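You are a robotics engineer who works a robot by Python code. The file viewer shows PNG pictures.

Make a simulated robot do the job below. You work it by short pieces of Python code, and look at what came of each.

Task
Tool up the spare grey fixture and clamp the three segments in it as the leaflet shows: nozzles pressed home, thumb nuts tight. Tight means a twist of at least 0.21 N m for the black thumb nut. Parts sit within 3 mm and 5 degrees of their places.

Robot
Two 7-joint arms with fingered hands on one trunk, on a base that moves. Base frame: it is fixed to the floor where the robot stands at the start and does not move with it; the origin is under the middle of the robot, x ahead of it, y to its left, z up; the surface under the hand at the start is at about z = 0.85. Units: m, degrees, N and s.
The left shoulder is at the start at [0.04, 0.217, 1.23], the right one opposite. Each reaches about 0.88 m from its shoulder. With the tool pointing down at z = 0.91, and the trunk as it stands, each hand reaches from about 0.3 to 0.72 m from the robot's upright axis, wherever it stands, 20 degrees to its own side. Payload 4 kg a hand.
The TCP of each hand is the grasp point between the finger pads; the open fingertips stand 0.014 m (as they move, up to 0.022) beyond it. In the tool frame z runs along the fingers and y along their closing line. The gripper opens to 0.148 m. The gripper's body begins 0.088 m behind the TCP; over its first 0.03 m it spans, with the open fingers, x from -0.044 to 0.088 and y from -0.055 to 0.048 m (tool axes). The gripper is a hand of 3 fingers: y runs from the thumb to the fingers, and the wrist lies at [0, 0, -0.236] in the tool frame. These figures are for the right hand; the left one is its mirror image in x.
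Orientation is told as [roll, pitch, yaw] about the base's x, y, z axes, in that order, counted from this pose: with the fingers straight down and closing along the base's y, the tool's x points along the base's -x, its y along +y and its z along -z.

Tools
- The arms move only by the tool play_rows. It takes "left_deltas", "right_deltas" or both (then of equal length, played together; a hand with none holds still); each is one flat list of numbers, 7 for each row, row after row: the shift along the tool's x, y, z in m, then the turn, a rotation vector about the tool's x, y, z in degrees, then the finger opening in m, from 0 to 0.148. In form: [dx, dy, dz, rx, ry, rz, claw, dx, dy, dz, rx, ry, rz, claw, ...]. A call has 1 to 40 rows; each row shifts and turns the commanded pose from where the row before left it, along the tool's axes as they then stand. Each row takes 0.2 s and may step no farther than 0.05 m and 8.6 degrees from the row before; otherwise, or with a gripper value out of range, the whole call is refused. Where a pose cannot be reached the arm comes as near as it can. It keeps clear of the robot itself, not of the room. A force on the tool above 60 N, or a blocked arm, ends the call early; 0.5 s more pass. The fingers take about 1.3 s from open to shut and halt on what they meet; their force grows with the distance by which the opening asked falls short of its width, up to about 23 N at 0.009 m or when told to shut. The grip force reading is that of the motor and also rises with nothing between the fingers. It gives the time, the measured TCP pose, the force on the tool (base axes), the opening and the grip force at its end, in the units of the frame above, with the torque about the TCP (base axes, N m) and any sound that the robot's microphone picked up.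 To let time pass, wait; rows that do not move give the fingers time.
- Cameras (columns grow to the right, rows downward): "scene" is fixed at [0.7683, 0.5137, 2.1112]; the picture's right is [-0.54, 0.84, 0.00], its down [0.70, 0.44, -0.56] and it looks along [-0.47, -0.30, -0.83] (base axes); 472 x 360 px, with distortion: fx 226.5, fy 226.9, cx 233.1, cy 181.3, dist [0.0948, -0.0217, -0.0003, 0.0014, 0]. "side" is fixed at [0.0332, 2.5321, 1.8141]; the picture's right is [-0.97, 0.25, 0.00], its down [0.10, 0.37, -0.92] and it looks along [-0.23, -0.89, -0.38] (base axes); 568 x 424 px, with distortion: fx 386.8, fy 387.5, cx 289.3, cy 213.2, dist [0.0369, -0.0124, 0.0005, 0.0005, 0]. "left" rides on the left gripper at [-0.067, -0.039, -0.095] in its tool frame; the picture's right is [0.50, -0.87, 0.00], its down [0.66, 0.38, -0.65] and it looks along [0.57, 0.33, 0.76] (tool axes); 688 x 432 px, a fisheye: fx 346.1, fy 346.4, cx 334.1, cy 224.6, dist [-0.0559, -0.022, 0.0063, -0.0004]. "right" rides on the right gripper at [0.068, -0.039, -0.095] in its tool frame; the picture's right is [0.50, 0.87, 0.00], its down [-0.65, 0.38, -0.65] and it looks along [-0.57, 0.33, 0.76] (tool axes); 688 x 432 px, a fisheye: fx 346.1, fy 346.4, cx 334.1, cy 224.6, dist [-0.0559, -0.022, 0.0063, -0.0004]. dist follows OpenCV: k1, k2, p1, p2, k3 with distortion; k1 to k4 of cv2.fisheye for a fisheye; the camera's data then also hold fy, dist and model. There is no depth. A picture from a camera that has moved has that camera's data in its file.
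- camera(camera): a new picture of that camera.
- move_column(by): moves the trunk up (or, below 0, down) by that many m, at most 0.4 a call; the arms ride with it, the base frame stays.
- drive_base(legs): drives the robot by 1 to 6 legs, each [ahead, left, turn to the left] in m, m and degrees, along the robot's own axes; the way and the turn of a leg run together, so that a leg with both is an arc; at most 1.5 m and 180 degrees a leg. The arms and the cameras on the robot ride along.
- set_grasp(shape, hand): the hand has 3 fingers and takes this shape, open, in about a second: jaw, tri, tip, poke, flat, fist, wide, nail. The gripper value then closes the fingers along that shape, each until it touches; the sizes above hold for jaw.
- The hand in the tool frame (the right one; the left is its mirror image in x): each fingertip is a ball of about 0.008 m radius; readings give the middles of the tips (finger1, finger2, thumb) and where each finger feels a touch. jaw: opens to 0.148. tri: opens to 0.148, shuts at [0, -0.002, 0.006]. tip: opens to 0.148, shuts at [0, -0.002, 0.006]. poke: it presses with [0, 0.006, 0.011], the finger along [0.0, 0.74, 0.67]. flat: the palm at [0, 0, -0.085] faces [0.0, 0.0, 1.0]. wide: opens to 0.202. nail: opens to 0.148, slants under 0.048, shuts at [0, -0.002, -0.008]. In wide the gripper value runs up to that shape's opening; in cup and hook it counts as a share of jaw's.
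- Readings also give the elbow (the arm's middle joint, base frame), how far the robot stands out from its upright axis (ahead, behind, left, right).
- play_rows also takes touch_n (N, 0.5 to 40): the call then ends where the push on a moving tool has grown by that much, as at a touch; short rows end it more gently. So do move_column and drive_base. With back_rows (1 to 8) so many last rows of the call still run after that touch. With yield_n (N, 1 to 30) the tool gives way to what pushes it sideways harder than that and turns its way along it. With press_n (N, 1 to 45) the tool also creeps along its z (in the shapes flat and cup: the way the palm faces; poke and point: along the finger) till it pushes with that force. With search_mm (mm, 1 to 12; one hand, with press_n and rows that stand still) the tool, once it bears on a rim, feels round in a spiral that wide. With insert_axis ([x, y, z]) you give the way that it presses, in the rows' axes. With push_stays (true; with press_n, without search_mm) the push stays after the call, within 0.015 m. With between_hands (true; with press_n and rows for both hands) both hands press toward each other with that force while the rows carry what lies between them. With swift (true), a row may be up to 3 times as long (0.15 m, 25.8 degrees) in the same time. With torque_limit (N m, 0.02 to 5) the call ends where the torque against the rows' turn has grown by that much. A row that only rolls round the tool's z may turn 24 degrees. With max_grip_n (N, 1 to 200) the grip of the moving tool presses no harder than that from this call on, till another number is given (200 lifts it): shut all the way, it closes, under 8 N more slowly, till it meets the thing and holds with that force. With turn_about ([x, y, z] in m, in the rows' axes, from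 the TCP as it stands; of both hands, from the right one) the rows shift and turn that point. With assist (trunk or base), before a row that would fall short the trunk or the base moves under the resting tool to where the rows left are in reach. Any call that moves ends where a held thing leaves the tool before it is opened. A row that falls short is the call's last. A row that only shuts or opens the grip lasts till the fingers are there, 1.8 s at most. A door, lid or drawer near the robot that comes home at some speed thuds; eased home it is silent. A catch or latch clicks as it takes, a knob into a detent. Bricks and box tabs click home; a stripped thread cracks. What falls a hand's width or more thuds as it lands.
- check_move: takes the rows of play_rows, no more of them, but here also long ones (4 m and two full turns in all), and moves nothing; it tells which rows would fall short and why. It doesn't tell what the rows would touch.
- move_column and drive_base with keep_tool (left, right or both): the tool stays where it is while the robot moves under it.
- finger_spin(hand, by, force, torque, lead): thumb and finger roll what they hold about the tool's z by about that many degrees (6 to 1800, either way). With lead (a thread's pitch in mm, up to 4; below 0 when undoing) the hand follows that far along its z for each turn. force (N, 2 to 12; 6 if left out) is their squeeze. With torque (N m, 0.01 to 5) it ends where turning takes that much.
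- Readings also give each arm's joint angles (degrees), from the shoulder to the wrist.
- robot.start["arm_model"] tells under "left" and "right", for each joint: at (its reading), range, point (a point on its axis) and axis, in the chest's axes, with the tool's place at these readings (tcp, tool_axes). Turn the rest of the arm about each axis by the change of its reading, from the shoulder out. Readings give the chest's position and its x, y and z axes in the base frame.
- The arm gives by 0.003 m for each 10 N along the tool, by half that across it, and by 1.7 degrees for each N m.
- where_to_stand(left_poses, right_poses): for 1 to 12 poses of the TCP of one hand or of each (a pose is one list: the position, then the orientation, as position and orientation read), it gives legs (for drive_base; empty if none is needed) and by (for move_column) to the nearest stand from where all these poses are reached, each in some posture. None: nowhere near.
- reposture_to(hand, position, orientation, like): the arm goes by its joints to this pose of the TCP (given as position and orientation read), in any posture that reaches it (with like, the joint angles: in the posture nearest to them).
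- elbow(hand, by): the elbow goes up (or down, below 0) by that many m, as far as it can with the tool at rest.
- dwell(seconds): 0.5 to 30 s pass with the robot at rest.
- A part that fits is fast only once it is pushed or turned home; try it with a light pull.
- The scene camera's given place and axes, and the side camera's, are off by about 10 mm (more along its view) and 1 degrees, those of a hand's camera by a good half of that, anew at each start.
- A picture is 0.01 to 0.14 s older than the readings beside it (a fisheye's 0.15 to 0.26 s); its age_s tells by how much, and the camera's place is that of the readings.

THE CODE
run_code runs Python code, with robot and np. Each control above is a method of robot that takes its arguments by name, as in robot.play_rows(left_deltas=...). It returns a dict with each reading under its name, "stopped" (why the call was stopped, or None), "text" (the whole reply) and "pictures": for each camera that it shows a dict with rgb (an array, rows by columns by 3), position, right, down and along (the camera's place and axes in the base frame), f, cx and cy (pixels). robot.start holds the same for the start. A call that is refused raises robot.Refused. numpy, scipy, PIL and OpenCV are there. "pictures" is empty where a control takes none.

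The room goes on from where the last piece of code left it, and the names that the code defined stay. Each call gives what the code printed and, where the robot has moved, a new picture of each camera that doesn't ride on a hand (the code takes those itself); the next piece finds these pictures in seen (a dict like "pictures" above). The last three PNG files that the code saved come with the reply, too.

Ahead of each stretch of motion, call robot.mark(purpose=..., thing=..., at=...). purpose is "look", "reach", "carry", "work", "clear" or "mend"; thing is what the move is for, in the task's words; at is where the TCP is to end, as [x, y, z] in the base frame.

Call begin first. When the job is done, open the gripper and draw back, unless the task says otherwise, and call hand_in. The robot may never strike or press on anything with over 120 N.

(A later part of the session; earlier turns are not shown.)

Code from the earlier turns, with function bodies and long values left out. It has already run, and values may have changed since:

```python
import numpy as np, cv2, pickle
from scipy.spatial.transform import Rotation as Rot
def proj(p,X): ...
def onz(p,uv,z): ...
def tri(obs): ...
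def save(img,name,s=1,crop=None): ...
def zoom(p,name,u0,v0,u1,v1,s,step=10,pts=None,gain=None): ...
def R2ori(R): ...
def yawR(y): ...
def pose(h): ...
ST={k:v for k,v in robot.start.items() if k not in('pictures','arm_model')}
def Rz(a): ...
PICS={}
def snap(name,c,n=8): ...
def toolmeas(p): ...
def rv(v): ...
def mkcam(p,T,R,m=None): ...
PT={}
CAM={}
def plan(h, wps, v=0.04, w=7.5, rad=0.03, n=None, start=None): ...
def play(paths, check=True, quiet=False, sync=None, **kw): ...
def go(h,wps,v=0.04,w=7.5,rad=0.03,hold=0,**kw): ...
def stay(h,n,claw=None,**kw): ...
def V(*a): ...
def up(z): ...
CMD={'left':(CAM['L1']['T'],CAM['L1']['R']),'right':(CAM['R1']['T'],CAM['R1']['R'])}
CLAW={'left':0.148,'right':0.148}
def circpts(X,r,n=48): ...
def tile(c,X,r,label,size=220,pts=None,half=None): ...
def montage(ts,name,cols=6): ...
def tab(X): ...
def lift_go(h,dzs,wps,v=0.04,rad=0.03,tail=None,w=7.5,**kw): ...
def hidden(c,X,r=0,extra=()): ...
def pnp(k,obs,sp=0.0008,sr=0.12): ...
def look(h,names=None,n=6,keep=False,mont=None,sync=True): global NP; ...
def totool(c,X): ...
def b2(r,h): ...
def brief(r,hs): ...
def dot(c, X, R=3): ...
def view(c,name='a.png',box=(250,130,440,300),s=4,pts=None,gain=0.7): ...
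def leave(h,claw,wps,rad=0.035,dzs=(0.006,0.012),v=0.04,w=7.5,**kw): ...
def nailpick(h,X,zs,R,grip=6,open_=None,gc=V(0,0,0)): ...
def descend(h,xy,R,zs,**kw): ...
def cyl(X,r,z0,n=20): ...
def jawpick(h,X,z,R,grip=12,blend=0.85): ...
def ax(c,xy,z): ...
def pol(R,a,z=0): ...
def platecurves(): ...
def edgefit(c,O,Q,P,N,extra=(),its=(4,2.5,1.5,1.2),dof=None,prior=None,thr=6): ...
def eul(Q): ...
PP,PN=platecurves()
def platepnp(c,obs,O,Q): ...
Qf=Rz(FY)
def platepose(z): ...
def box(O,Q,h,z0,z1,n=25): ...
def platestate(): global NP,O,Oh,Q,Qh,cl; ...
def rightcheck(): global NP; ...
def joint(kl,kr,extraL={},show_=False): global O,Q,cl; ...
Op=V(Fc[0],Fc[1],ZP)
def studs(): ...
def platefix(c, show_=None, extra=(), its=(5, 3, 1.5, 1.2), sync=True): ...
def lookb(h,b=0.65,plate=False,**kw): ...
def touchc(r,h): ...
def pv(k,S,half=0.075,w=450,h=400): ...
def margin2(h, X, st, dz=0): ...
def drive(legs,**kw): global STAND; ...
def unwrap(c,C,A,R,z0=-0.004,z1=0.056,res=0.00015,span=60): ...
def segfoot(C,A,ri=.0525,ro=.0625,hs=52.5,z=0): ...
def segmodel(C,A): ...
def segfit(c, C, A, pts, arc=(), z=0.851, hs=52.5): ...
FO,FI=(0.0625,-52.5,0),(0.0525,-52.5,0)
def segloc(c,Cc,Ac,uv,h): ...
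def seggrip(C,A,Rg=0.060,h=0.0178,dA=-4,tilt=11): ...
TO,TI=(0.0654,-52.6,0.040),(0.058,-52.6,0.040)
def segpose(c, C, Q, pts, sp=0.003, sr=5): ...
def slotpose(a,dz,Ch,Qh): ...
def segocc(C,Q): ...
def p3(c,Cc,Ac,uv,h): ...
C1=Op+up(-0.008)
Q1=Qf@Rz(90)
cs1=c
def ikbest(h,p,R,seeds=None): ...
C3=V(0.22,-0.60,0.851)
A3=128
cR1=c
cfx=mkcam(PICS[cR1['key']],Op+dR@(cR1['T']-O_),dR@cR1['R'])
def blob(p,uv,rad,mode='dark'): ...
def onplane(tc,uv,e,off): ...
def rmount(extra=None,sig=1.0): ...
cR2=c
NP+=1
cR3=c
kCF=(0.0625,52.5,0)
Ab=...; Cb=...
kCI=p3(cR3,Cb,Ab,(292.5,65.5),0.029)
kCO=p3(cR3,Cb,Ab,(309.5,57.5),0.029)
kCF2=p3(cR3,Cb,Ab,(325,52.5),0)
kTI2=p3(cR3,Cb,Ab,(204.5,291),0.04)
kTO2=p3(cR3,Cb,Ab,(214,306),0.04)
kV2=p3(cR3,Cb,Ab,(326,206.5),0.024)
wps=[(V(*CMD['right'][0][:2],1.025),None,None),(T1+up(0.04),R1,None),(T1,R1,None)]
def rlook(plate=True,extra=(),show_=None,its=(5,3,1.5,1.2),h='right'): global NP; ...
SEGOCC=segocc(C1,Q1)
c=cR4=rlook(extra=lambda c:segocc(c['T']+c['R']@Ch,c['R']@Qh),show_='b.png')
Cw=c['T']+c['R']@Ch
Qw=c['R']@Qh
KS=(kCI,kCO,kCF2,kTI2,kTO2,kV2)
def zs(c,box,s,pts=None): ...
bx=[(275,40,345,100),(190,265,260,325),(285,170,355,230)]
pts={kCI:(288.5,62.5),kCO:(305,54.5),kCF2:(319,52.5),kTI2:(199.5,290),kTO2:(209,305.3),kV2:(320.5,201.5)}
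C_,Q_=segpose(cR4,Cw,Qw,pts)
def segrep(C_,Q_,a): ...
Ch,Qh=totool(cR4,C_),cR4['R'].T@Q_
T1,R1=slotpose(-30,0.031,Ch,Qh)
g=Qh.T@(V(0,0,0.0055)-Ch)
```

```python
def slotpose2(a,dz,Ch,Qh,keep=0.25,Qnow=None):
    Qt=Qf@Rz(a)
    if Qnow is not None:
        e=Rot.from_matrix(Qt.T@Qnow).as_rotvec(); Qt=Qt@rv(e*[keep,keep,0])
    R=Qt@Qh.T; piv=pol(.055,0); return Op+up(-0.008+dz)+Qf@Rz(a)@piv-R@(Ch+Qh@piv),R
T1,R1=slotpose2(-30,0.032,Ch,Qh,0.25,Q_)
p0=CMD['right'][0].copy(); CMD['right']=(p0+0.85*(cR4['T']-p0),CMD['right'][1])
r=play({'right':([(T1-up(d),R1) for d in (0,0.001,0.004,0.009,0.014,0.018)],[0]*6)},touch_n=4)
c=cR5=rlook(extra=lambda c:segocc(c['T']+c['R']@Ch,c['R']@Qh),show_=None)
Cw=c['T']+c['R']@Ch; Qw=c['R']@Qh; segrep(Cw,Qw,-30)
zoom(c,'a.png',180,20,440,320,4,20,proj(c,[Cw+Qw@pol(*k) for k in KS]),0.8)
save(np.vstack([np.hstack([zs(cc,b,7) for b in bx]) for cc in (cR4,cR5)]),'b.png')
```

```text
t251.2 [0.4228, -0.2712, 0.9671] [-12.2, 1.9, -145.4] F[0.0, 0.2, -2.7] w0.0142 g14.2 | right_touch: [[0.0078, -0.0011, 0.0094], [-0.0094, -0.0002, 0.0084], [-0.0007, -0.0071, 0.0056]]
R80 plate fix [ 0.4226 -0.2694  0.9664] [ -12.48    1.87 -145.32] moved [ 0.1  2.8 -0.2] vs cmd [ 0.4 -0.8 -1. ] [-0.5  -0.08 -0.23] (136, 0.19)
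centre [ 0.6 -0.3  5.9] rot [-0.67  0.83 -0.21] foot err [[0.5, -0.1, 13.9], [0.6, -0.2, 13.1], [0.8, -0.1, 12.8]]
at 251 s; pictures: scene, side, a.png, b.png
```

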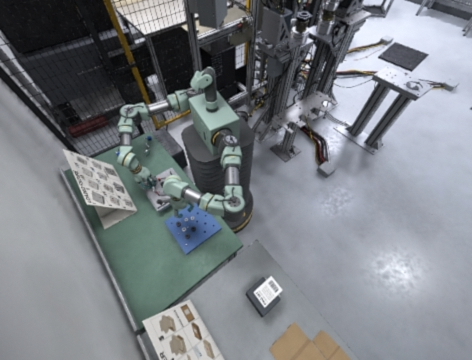

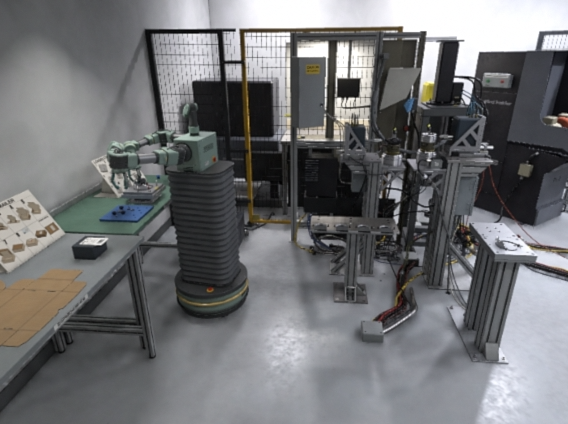

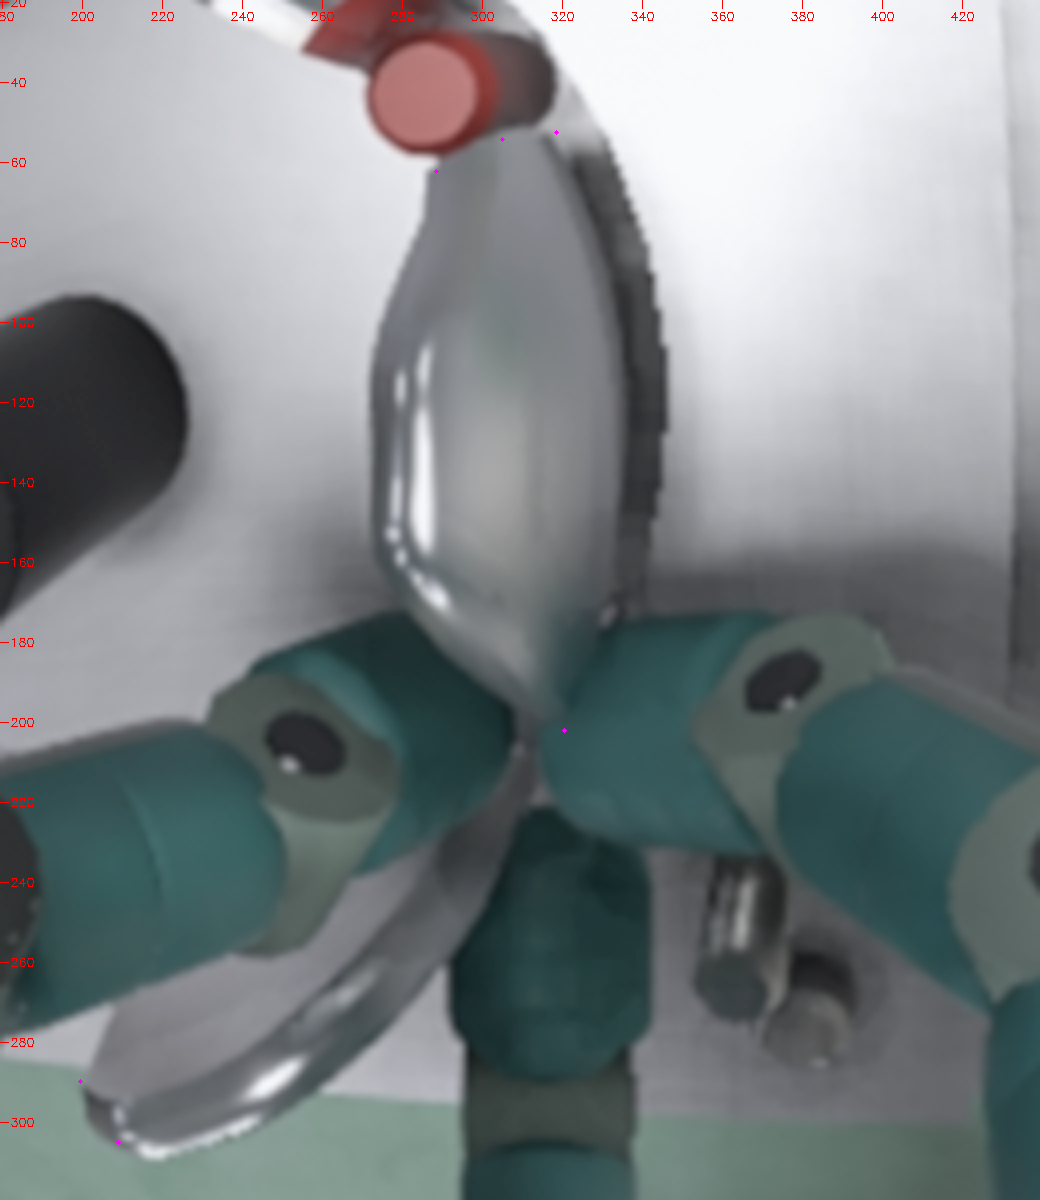

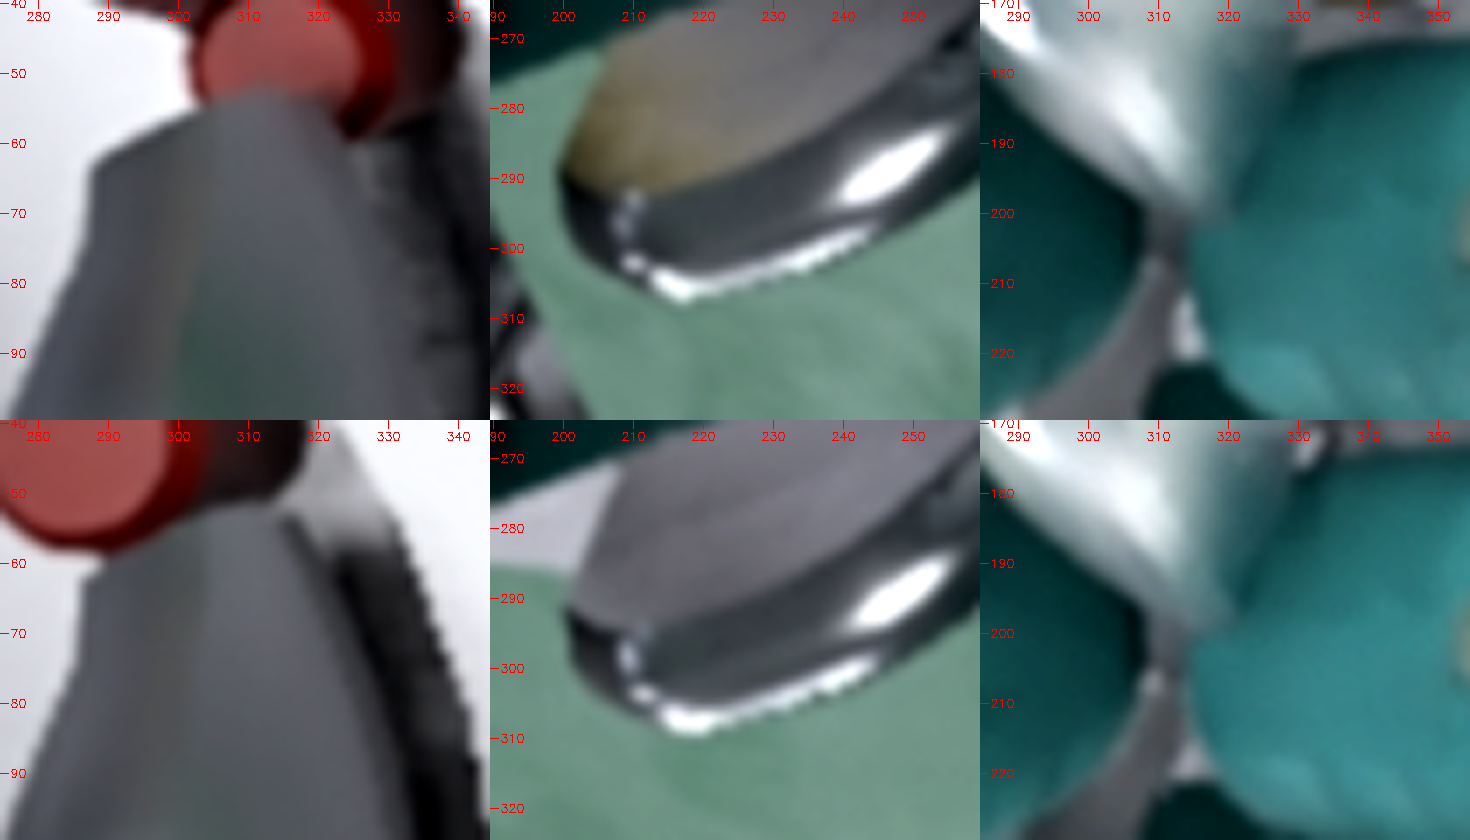

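```python
pts={kCI:(287,61.5),kCO:(303.7,53),kCF2:(315.5,52),kTI2:(200.5,292.7),kTO2:(210,307),kV2:(320,199.7)}
C_,Q_=segpose(cR5,Cw,Qw,pts); segrep(C_,Q_,-30)
Ch,Qh=totool(cR5,C_),cR5['R'].T@Q_
T1,R1=slotpose2(-30,0.0,Ch,Qh,0.3,Q_); print(T1.round(4),R2ori(R1).round(2))
R1=CMD['right'][1]@cR5['R'].T@R1
p0=CMD['right'][0].copy(); CMD['right']=(p0+0.7*(cR5['T']-p0),CMD['right'][1])
r=play({'right':([(T1+up(d),R1) for d in (0.0115,0.008,0.005,0.003,0.0015,0,-0.0012,-0.0024)],[0]*8)},touch_n=3.5)
r=stay('right',2)
c=cR6=rlook(extra=lambda c:segocc(c['T']+c['R']@Ch,c['R']@Qh),show_=None)
Cw=c['T']+c['R']@Ch; Qw=c['R']@Qh; segrep(Cw,Qw,-30)
zoom(c,'a.png',180,20,440,320,4,20,proj(c,[Cw+Qw@pol(*k) for k in KS]),0.8)
save(np.vstack([np.hstack([zs(cc,b,7) for b in bx]) for cc in (cR5,cR6)]),'b.png')
```

```text
res [ 0.2 -0.4 -0.2  0.2 -0.7  0.1 -0.3 -1.1  0.1  0.5  0.7  0.7] shift [-0.1  0.4 -0.4] rot [-1.   1.5  0.7] sd [0.2 0.1 0.4] [0.6 0.4 0.2]
centre [-0.6 -0.7  7. ] rot [-1.67  2.33  0.47] foot err [[0.2, -0.6, 14.9], [-0.2, -0.4, 12.7], [-0.6, -0.6, 12.3]]
[ 0.4221 -0.2691  0.9539] [ -10.97    3.2  -145.75]
t253.4 [0.4226, -0.2734, 0.9561] [-10.5, 3.4, -145.7] F[-0.5, -0.3, -0.8] w0.0142 g14.3 STOP stopped in row 8 (right hand): the force on the tool changed by as much as was asked; the commanded pose now l | right_touch: [[0.0082, -0.0008, 0.0077], [-0.0081, -0.0001, 0.0077], [-0.0006, -0.0077, 0.0053]]
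t253.8 [0.4229, -0.2735, 0.9561] [-10.5, 3.3, -145.7] F[-0.43, -0.09, -1.59] w0.0142 g13.6 | right_touch: [[0.0069, -0.0003, 0.0076], [-0.0092, -0.0003, 0.0077], [-0.0014, -0.0071, 0.0057]]
R81 plate fix [ 0.4224 -0.2707  0.9553] [ -10.86    3.23 -145.73] moved [-0.8  2.1  0. ] vs cmd [-0.2  2.7 -0.8] [-0.36 -0.17 -0.03] (121, 0.17)
centre [ 0.8 -1.4 -6.1] rot [-0.48  0.59  0.02] foot err [[1.4, -0.8, 1.9], [1.4, -0.8, 1.3], [1.4, -0.8, 1.2]]
at 254 s; pictures: scene, side, a.png, b.png
```

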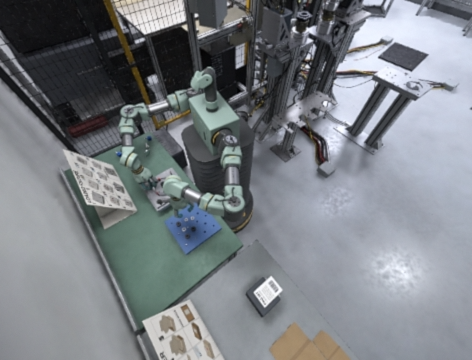

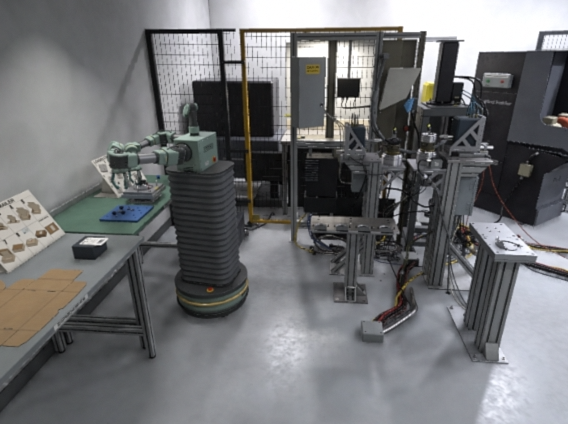

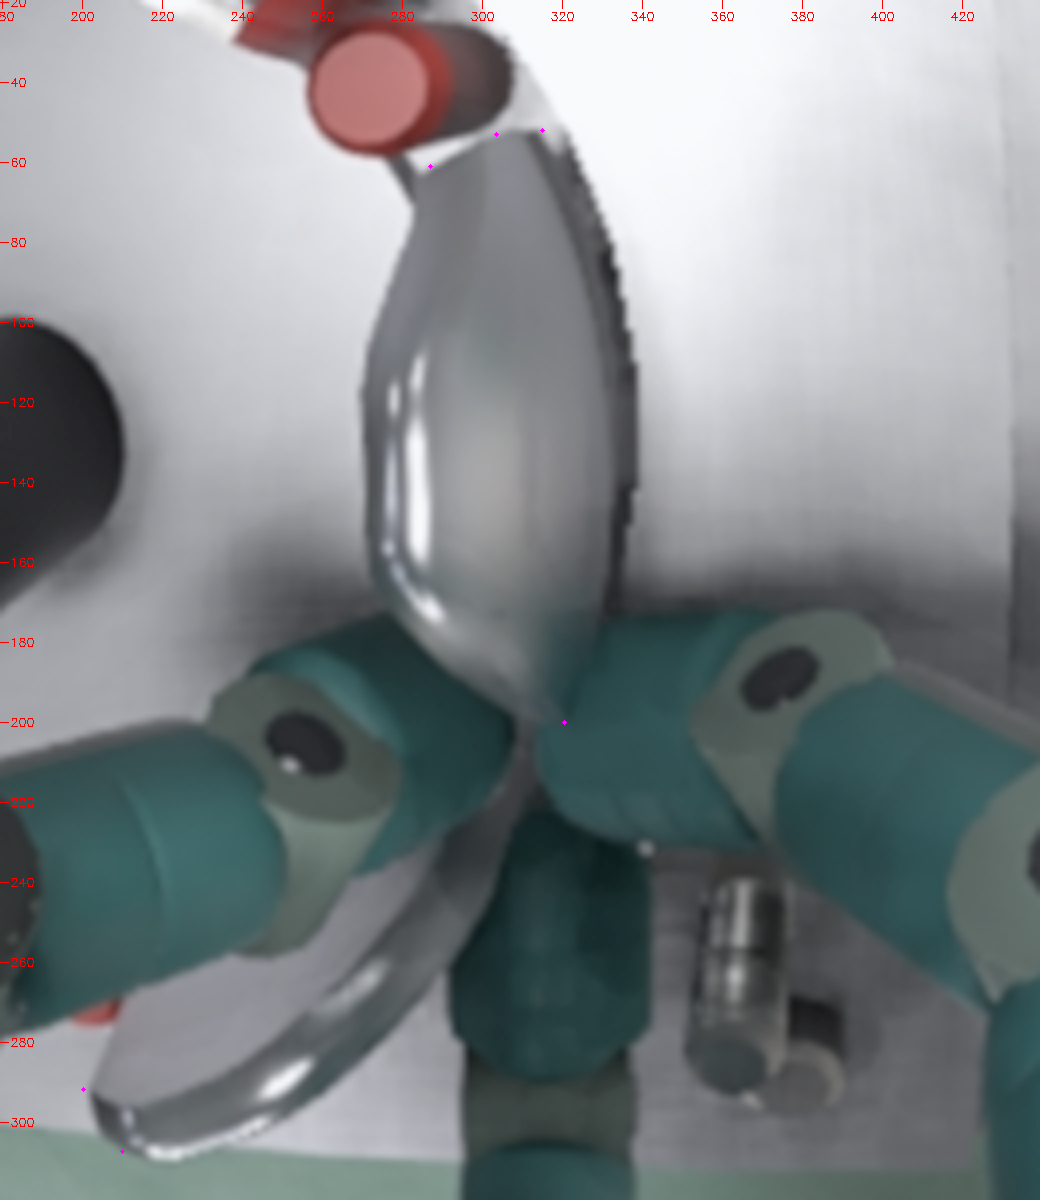

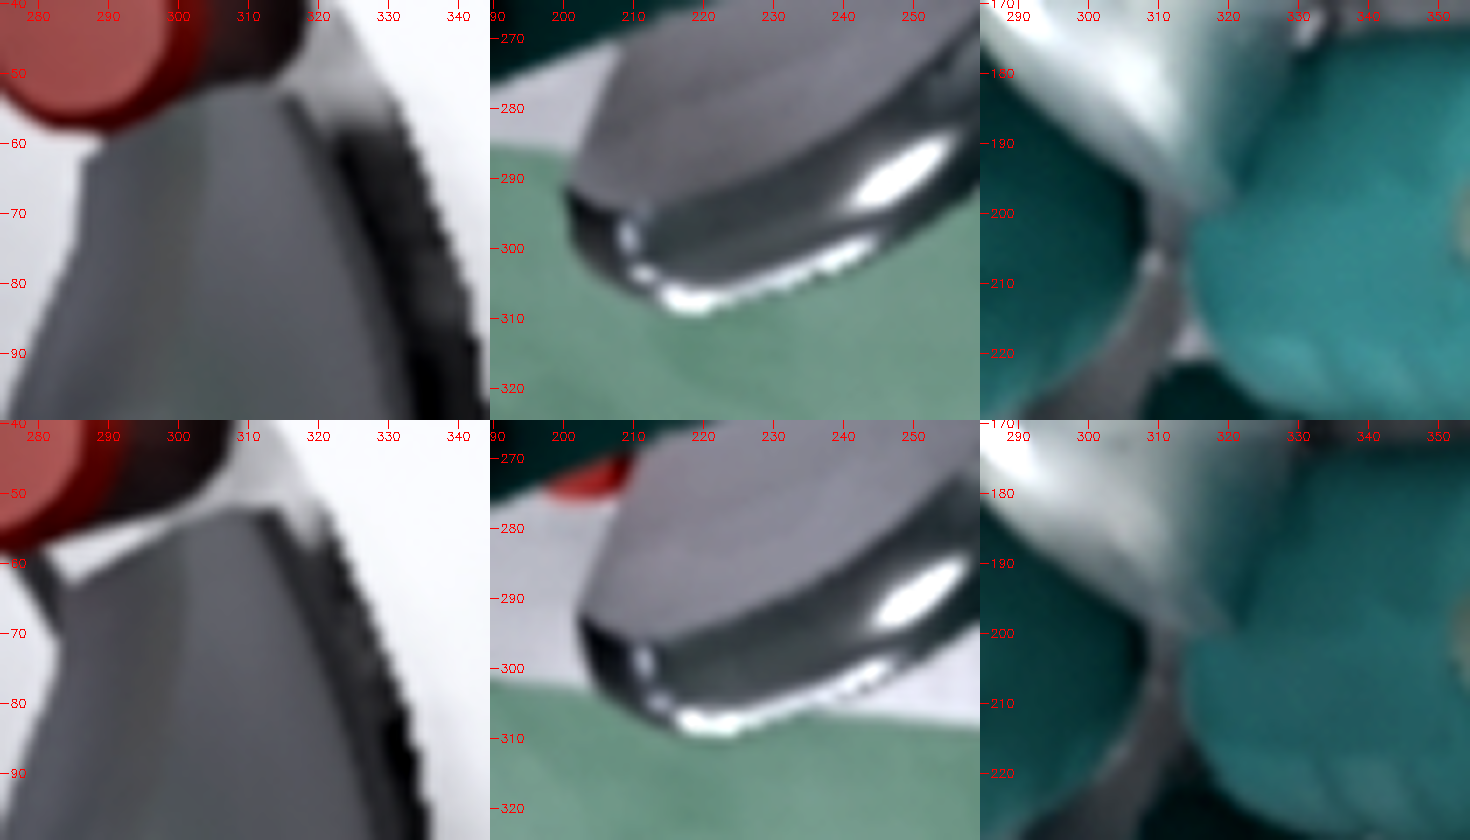

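```python
pts={kCI:(285,62.3),kCO:(301.7,53.7),kCF2:(313.7,52.5),kTI2:(202,294.2),kTO2:(212.5,307.7),kV2:(320,200.3)}
C_,Q_=segpose(cR6,Cw,Qw,pts); segrep(C_,Q_,-30)
print([ (n,(Qf.T@(PT[n]-Op)*1000).round(1)) for n in ('n1','n2','n3','h1','h2','h3')])
NP+=1; k='L%d'%NP; snap(k,'left'); zoom(PICS[k],'a.png',0,0,688,432,1.5,50,None,0.8)
```

```text
res [ 0.2 -0.1 -0.4  0.3 -0.5 -0.1  0.2 -1.4 -0.6  1.1  1.   0.2] shift [ 0.  -0.2 -0.1] rot [0.2 0.1 0.7] sd [0.2 0.1 0.4] [0.6 0.4 0.2]
centre [ 0.5 -2.2 -6.1] rot [-0.24  0.72  0.76] foot err [[2.1, -1.2, 1.7], [1.5, -0.9, 1.2], [0.9, -1.2, 1.3]]
[('n1', array([ 0.9, 57.9, -5.8])), ('n2', array([ 50.2, -28.5,  -7.3])), ('n3', array([-50.1, -28.9,  -7.9])), ('h1', array([ -0.1,  57.8, -16. ])), ('h2', array([ 50.2, -28.9, -16. ])), ('h3', array([-50.1, -28.9, -16. ]))]
at 254 s; pictures: a.png
```

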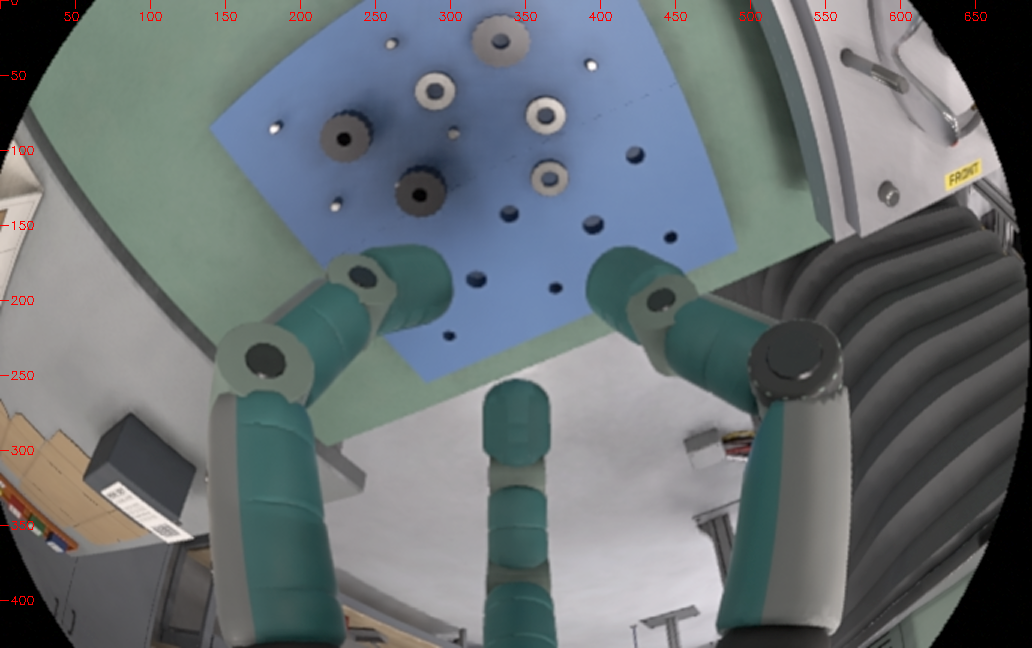

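```python
ims=[]
for cc,box_,rr in ((cfx,(70,30,130,110),0.050),(cs1,(520,10,580,90),0.066),(cR4,(125,90,185,170),0.066)):
    ims.append(zoom(cc,None,*box_,8,10,proj(cc,np.vstack([circpts(Op-up(d),rr,40) for d in (0,0.006,0.008)])),0.8))
save(np.hstack(ims),'a.png')
cc=cR4; H=Op+Qf@pol(.058,-30)
save(np.hstack([zoom(cc,None,320,138,362,180,14,10,proj(cc,circpts(H-up(d),0.0066,24)),0.8) for d in (0.006,0.008)]),'b.png')
```

```text
at 254 s; pictures: a.png, b.png
```

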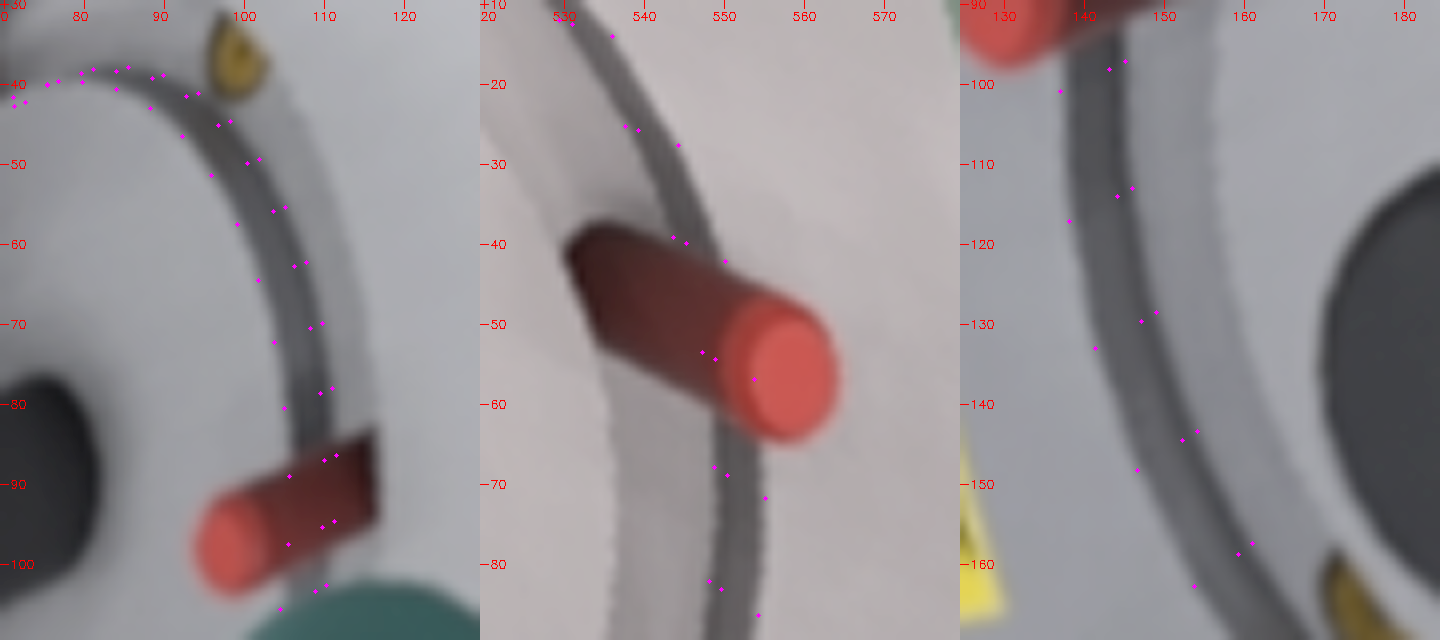

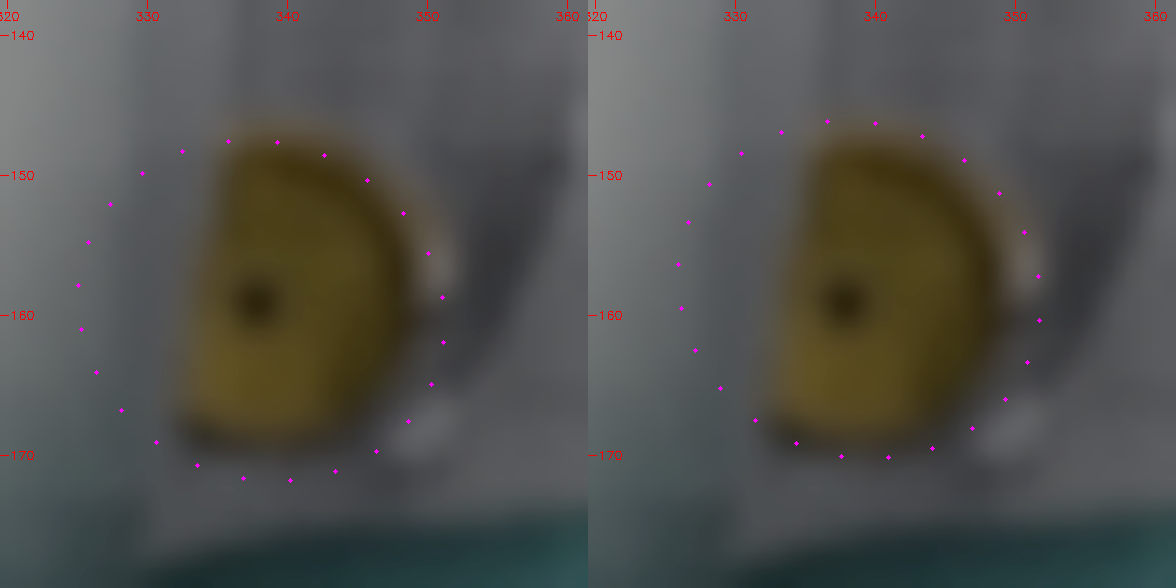

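```python
ks=[k for k in PICS if k[1:].isdigit() and int(k[1:])>=48 and k in CAM]
print(ks)
res={a:[] for a in (90,-30,210)}; ts=[]
CF_={}
for k in ks:
    cc=CAM[k]; 
    if np.linalg.norm(cc['T'][:2]-Op[:2])>0.2: continue
    try: O_,Q_2,W,q=edgefit(cc,Op,Qf,PP,PN,extra=studs()+(SEGOCC if int(k[1:])>70 else []),its=(4,2.5,1.5,1.2),thr=4)
    except Exception as e: continue
    if q[0]<120 or np.linalg.norm(O_-Op)>0.006: continue
    dR=Qf@Q_2.T; c2=mkcam(PICS[k],Op+dR@(cc['T']-O_),dR@cc['R']); CF_[k]=c2
    for a in res:
        X=Op+Qf@pol(.058,a,-0.007)
        if hidden(c2,X,0.003,studs()): continue
        uv=proj(c2,X); px=c2['rgb'][int(round(uv[1]))-2:int(round(uv[1]))+3,int(round(uv[0]))-2:int(round(uv[0]))+3].reshape(-1,3).mean(0)
        if px[2]>0.7*px[0] or px[1]<0.6*px[0]: continue
        d=dot(c2,X); res[a].append((k,d)); ts.append(tile(c2,onz(c2,d,X[2]),0.006,'%s %d'%(k,a),150,pts=np.vstack([onz(c2,d,X[2]),circpts(Op+Qf@pol(.058,a,-0.008),.0066,20)])))
for a in res:
    if len(res[a])>1:
        X,e=tri([(CF_[k],d) for k,d in res[a]]); print(a,((Qf.T@(X-Op)-pol(.058,a))*1000).round(2),[(k,x.tolist()) for (k,d),x in zip(res[a],e)])
montage(ts,'a.png',8)
```

```text
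['L48', 'L49', 'L50', 'L51', 'L52', 'L53', 'L54', 'L55', 'L56', 'L57', 'L58', 'L59', 'L60', 'L61', 'L62', 'L63', 'L64', 'L65', 'L66', 'L67', 'L68', 'L69', 'L70', 'L71', 'L72', 'L73', 'L74', 'R75', 'R76', 'R77', 'R78', 'R79', 'R80', 'R81']
90 [-0.48 -0.41 -7.93] [('L60', [-0.1, -0.0]), ('L61', [-0.1, 0.0]), ('L62', [0.2, -0.0])]
-30 [-0.5  -0.24 -7.96] [('L49', [-0.3, -0.0]), ('L51', [0.0, -0.1]), ('L52', [0.1, 0.2]), ('L53', [-0.1, -0.1]), ('L55', [-0.1, -0.1]), ('L56', [0.1, -0.0]), ('L57', [-0.1, 0.2]), ('L58', [0.3, -0.1]), ('R79', [-0.1, -0.1])]
210 [-1.03 -0.5  -9.23] [('L60', [0.2, 0.1]), ('L61', [-0.1, -0.0]), ('L62', [-0.2, 0.1]), ('L74', [0.0, -0.1])]
at 254 s; pictures: a.png
```

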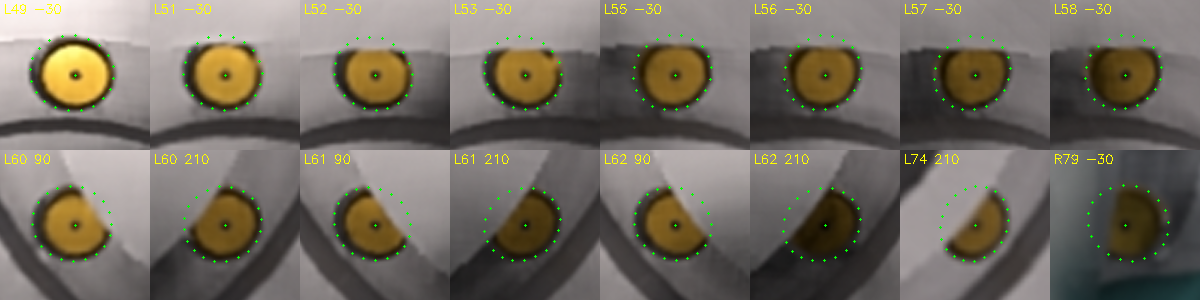

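```python
p0,R1=CMD['right']; Qs=Qf@Rz(-30); out=Qs@V(1,0,0)
p1=p0+Qs@V(-0.0009,0.0007,-0.0005)
r=play({'right':([(p1,R1)]*3,[0]*3)})
robot.mark(purpose='clear',thing='segment 2',at=[float(x) for x in p1+out*0.016+up(0.07)])
p0=p1
rows=[(p0,R1),(p0+out*0.0005+up(0.0005),R1),(p0+out*0.0015+up(0.0015),R1),(p0+out*0.002+up(0.004),R1)]
cl_=[0.019,0.023,0.026,0.026]
for z in (0.010,0.020,0.034): rows.append((p0+out*(0.0015+z*0.17)+up(z),R1)); cl_.append(0.027)
CLAW['right']=0.027
a,b=plan('right',[(p0+out*0.012+up(0.065),yawR(-150),0.04)],start=rows[-1],v=0.02)
r=play({'right':(rows+a,cl_+b)},max_grip_n=200)
C2s=Op+up(-0.008); SEGOCC=segocc(C1,Q1)+segocc(C2s,Qs)
c=cR7=rlook()
zoom(c,'a.png',80,0,440,260,3.5,20,proj(c,np.vstack([[C2s+up(0.0015)+Qs@pol(*k) for k in KS],segfoot(C2s,-49.8)])),0.8)
```

```text
t254.7 [0.4228, -0.2713, 0.9568] [-10.5, 3.4, -145.6] F[0.27, -0.19, -1.78] w0.0141 g14.2 | right_touch: [[0.0077, -0.0008, 0.0091], [-0.0092, -0.0001, 0.0072], [-0.0012, -0.0066, 0.0063]]
t258.0 [0.4318, -0.2805, 1.02] [0.1, -0.1, -149.8] F[-0.2, 0.4, -0.3] w0.0402 g0.0
R83 plate fix [ 0.4304 -0.2782  1.0199] [  -0.45   -0.18 -149.71] moved [-1.4  2.6  0.5] vs cmd [ 0.1  3.3 -0.7] [-0.45 -0.18  0.29] (170, 0.19)
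at 258 s; pictures: scene, side, a.png
```

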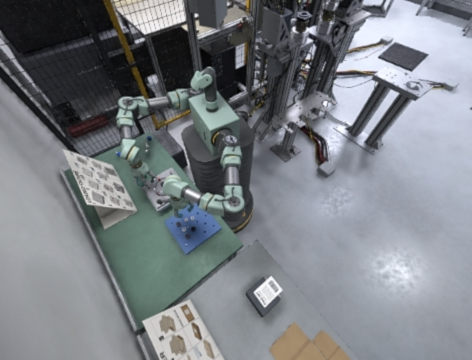

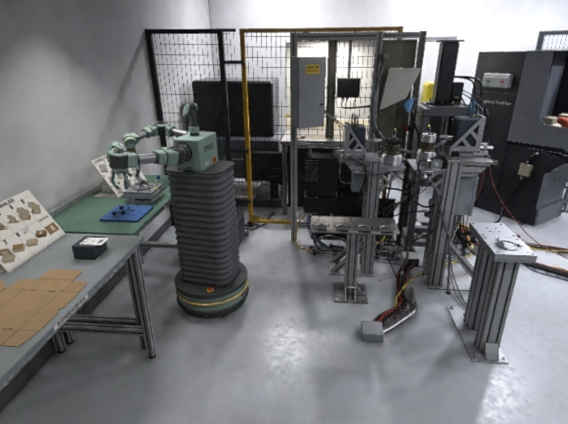

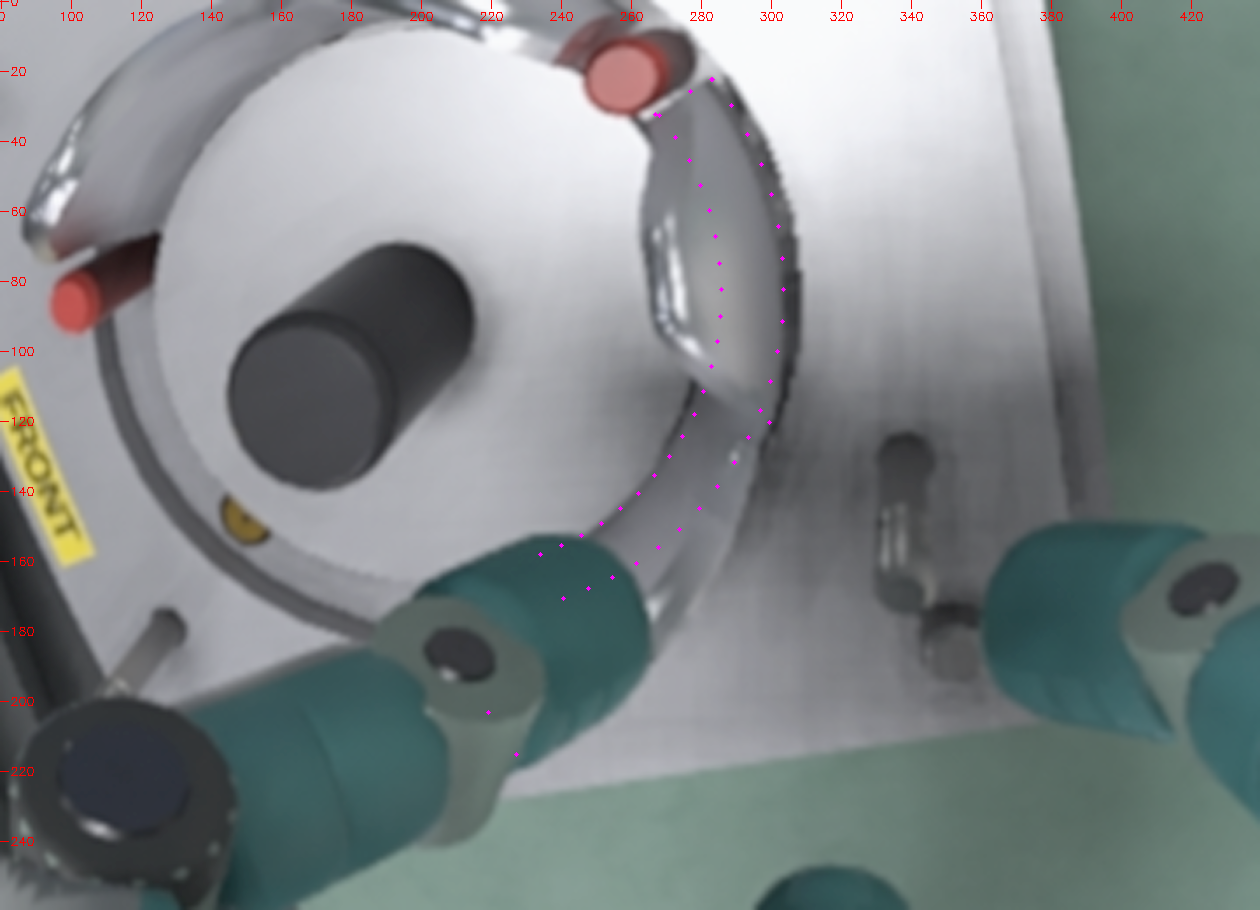

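```python
cR0=mkcam(PICS['R75'],*toolmeas(PICS['R75'])); cR1=CF_.get('R76',cR1); print('R76' in CF_)
cR1n=mkcam(PICS['R76'],*toolmeas(PICS['R76'])); cR2n=cR2
a=zs(cR0,(300,20,380,120),7); b=zs(cR1n,(440,155,530,255),7)
save(np.hstack([a,b]),'a.png')
zoom(cR2,'b.png',0,0,688,432,2,50,None,0.8)
```

```text
False
at 258 s; pictures: a.png, b.png
```

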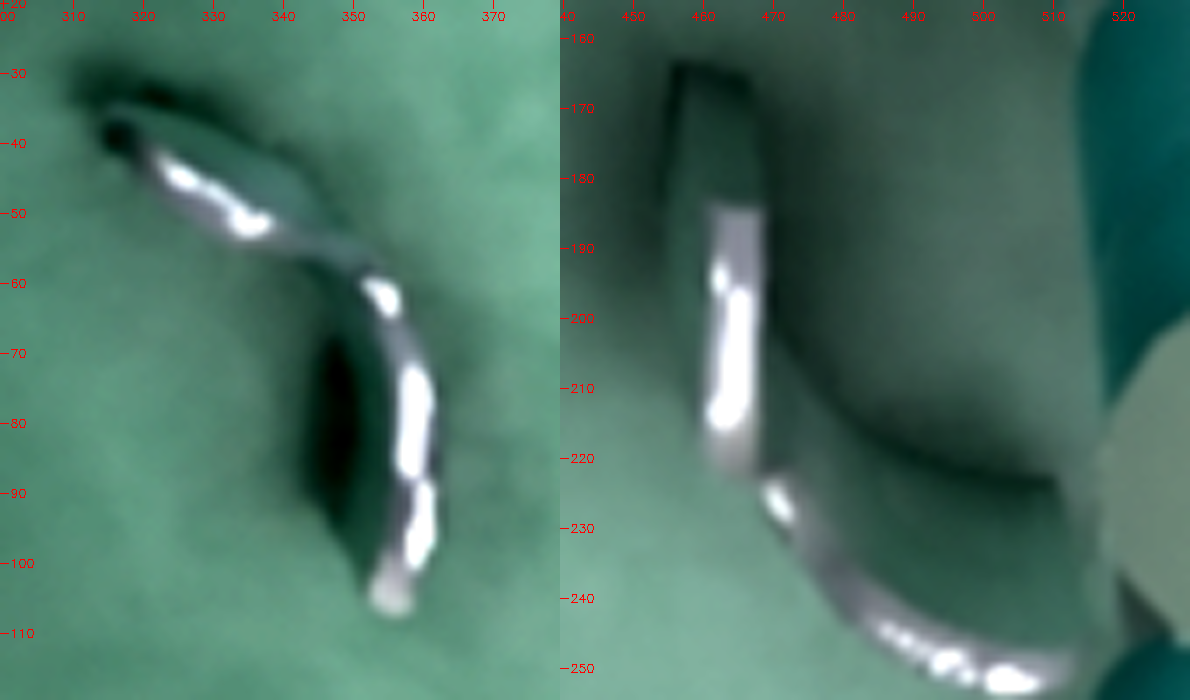

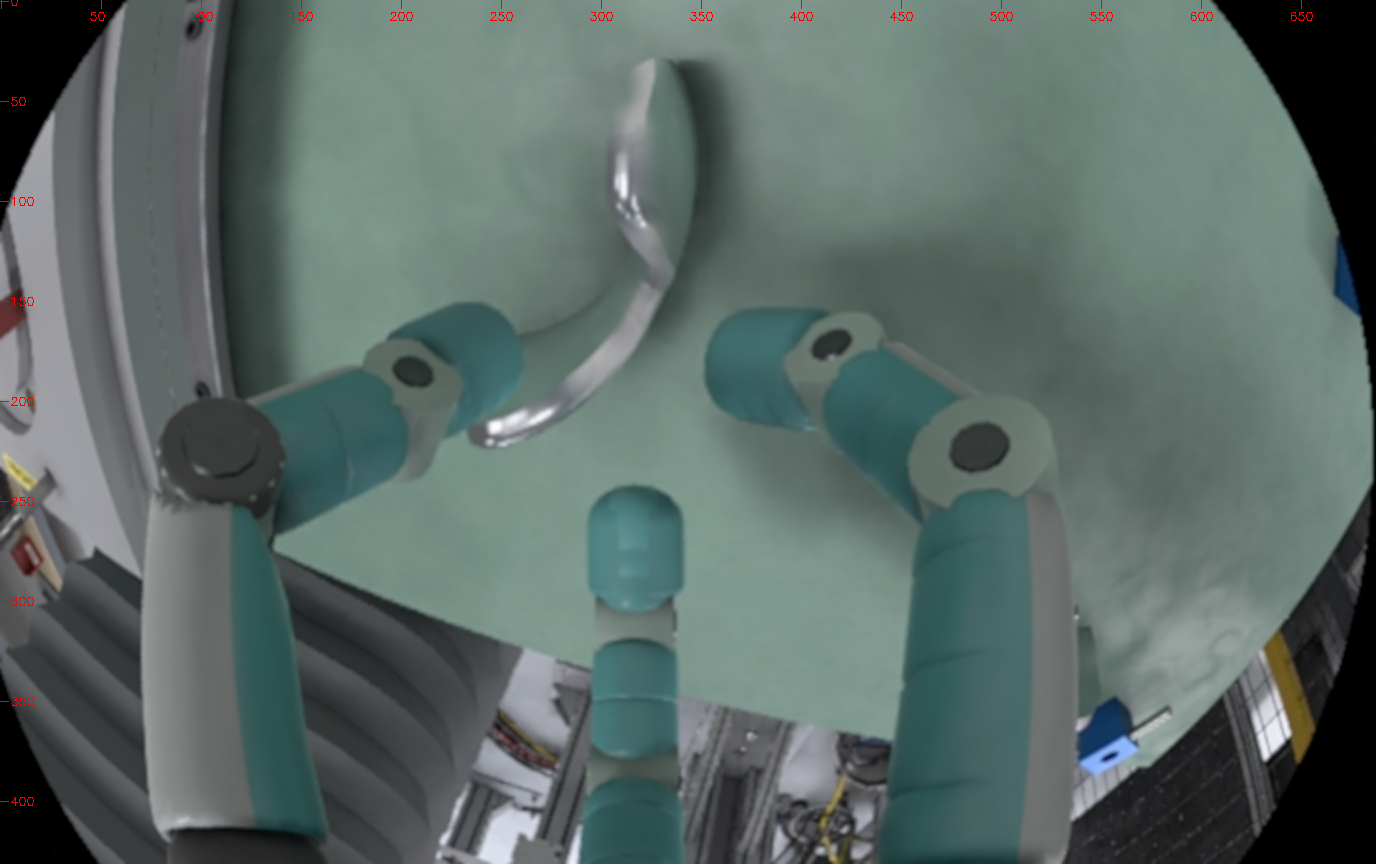

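```python
kCFI=(0.0525,52.5,0)
Ca,Aa,e=segfit(cR1n,C3,A3,{FO:(456,164),FI:(466.5,166.5),TO:(460.5,184),TI:(468.5,184.5),kCFI:(510,223)},[(0.0525,(485,217)),(0.0525,(471,203))]); print(Ca,Aa,e)
print(segfit(cR0,C3,A3,{TI:(352.5,106),TO:(358.5,107),kCF:(314,34.5)},[(0.0625,(330,37.5))]))
C3,A3=Ca,Aa
T,R=seggrip(C3,A3,Rg=0.0615,h=0.0172,dA=-5,tilt=12); Th=T-R[:,2]*0.055
print(T,R2ori(R),ST['right_joint angles'],ikbest('right',Th,R))
y1=R2ori(R)[2]; y0=-150
print((y1-y0)%360)
```

```text
[ 0.21673205 -0.6061613   0.851     ] 129.49645826339594 [ 0.4  0.2 -0.2 -0.2  0.  -0.5  0.2  0.7  0.  -0.3  0.2 -0.4]
(array([ 0.21909705, -0.60422031,  0.851     ]), np.float64(130.29102966722022), array([ 0.1, -1.2, -0.3,  0.1,  0.9, -0.6,  0.6]))
[ 0.18125357 -0.55453294  0.87357981] [-1.20000000e+01  1.27222187e-14  3.44964583e+01] [101.9, 4.7, -101.1, 85.1, -107.1, 97.4, -100.5] [(12, array([  98.,   63., -115.,  132., -139.,   90.,   73.]), array([-0.07, -0.66,  1.24]))]
184.49645826339594
at 258 s; pictures: none, as the robot has not moved
```

```python
C3=V(0.2178,-0.6052,0.851); A3=129.8
T,R=seggrip(C3,A3,Rg=0.0615,h=0.0172,dA=-5,tilt=12); Th=T-R[:,2]*0.05
robot.mark(purpose='reach',thing='segment 3',at=[float(x) for x in T])
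CMD['right']=(0.5*(CMD['right'][0]+pose('right')[0]),CMD['right'][1])
p0=CMD['right'][0]; Tu=T-R[:,2]*0.10
r=go('right',[(0.5*(p0+Tu)+up(0.012),yawR(122),0.04),(Tu,R,0.04),(Th,R,0.04)],w=8.3,rad=0.03)
print(r['right_joint angles'])
c=cR8=rlook(plate=False)
zoom(c,'a.png',200,0,440,240,5,20,proj(c,np.vstack([segfoot(C3,A3),[C3+Rz(A3)@pol(*k) for k in KS]])),0.8)
zoom(c,'b.png',0,0,688,432,1.5,50,None,0.8)
```

```text
t263.4 [0.176, -0.5443, 0.9249] [-12.0, 0.3, 35.0] F[0.9, -0.3, 0.2] w0.0402 g0.0
[76.9, 64.0, -89.3, 133.0, -147.2, 105.7, 62.7]
R84 [ 0.1767 -0.5438  0.9244] vs cmd [0.5 1.4 1.9]
at 263 s; pictures: scene, side, a.png, b.png
```

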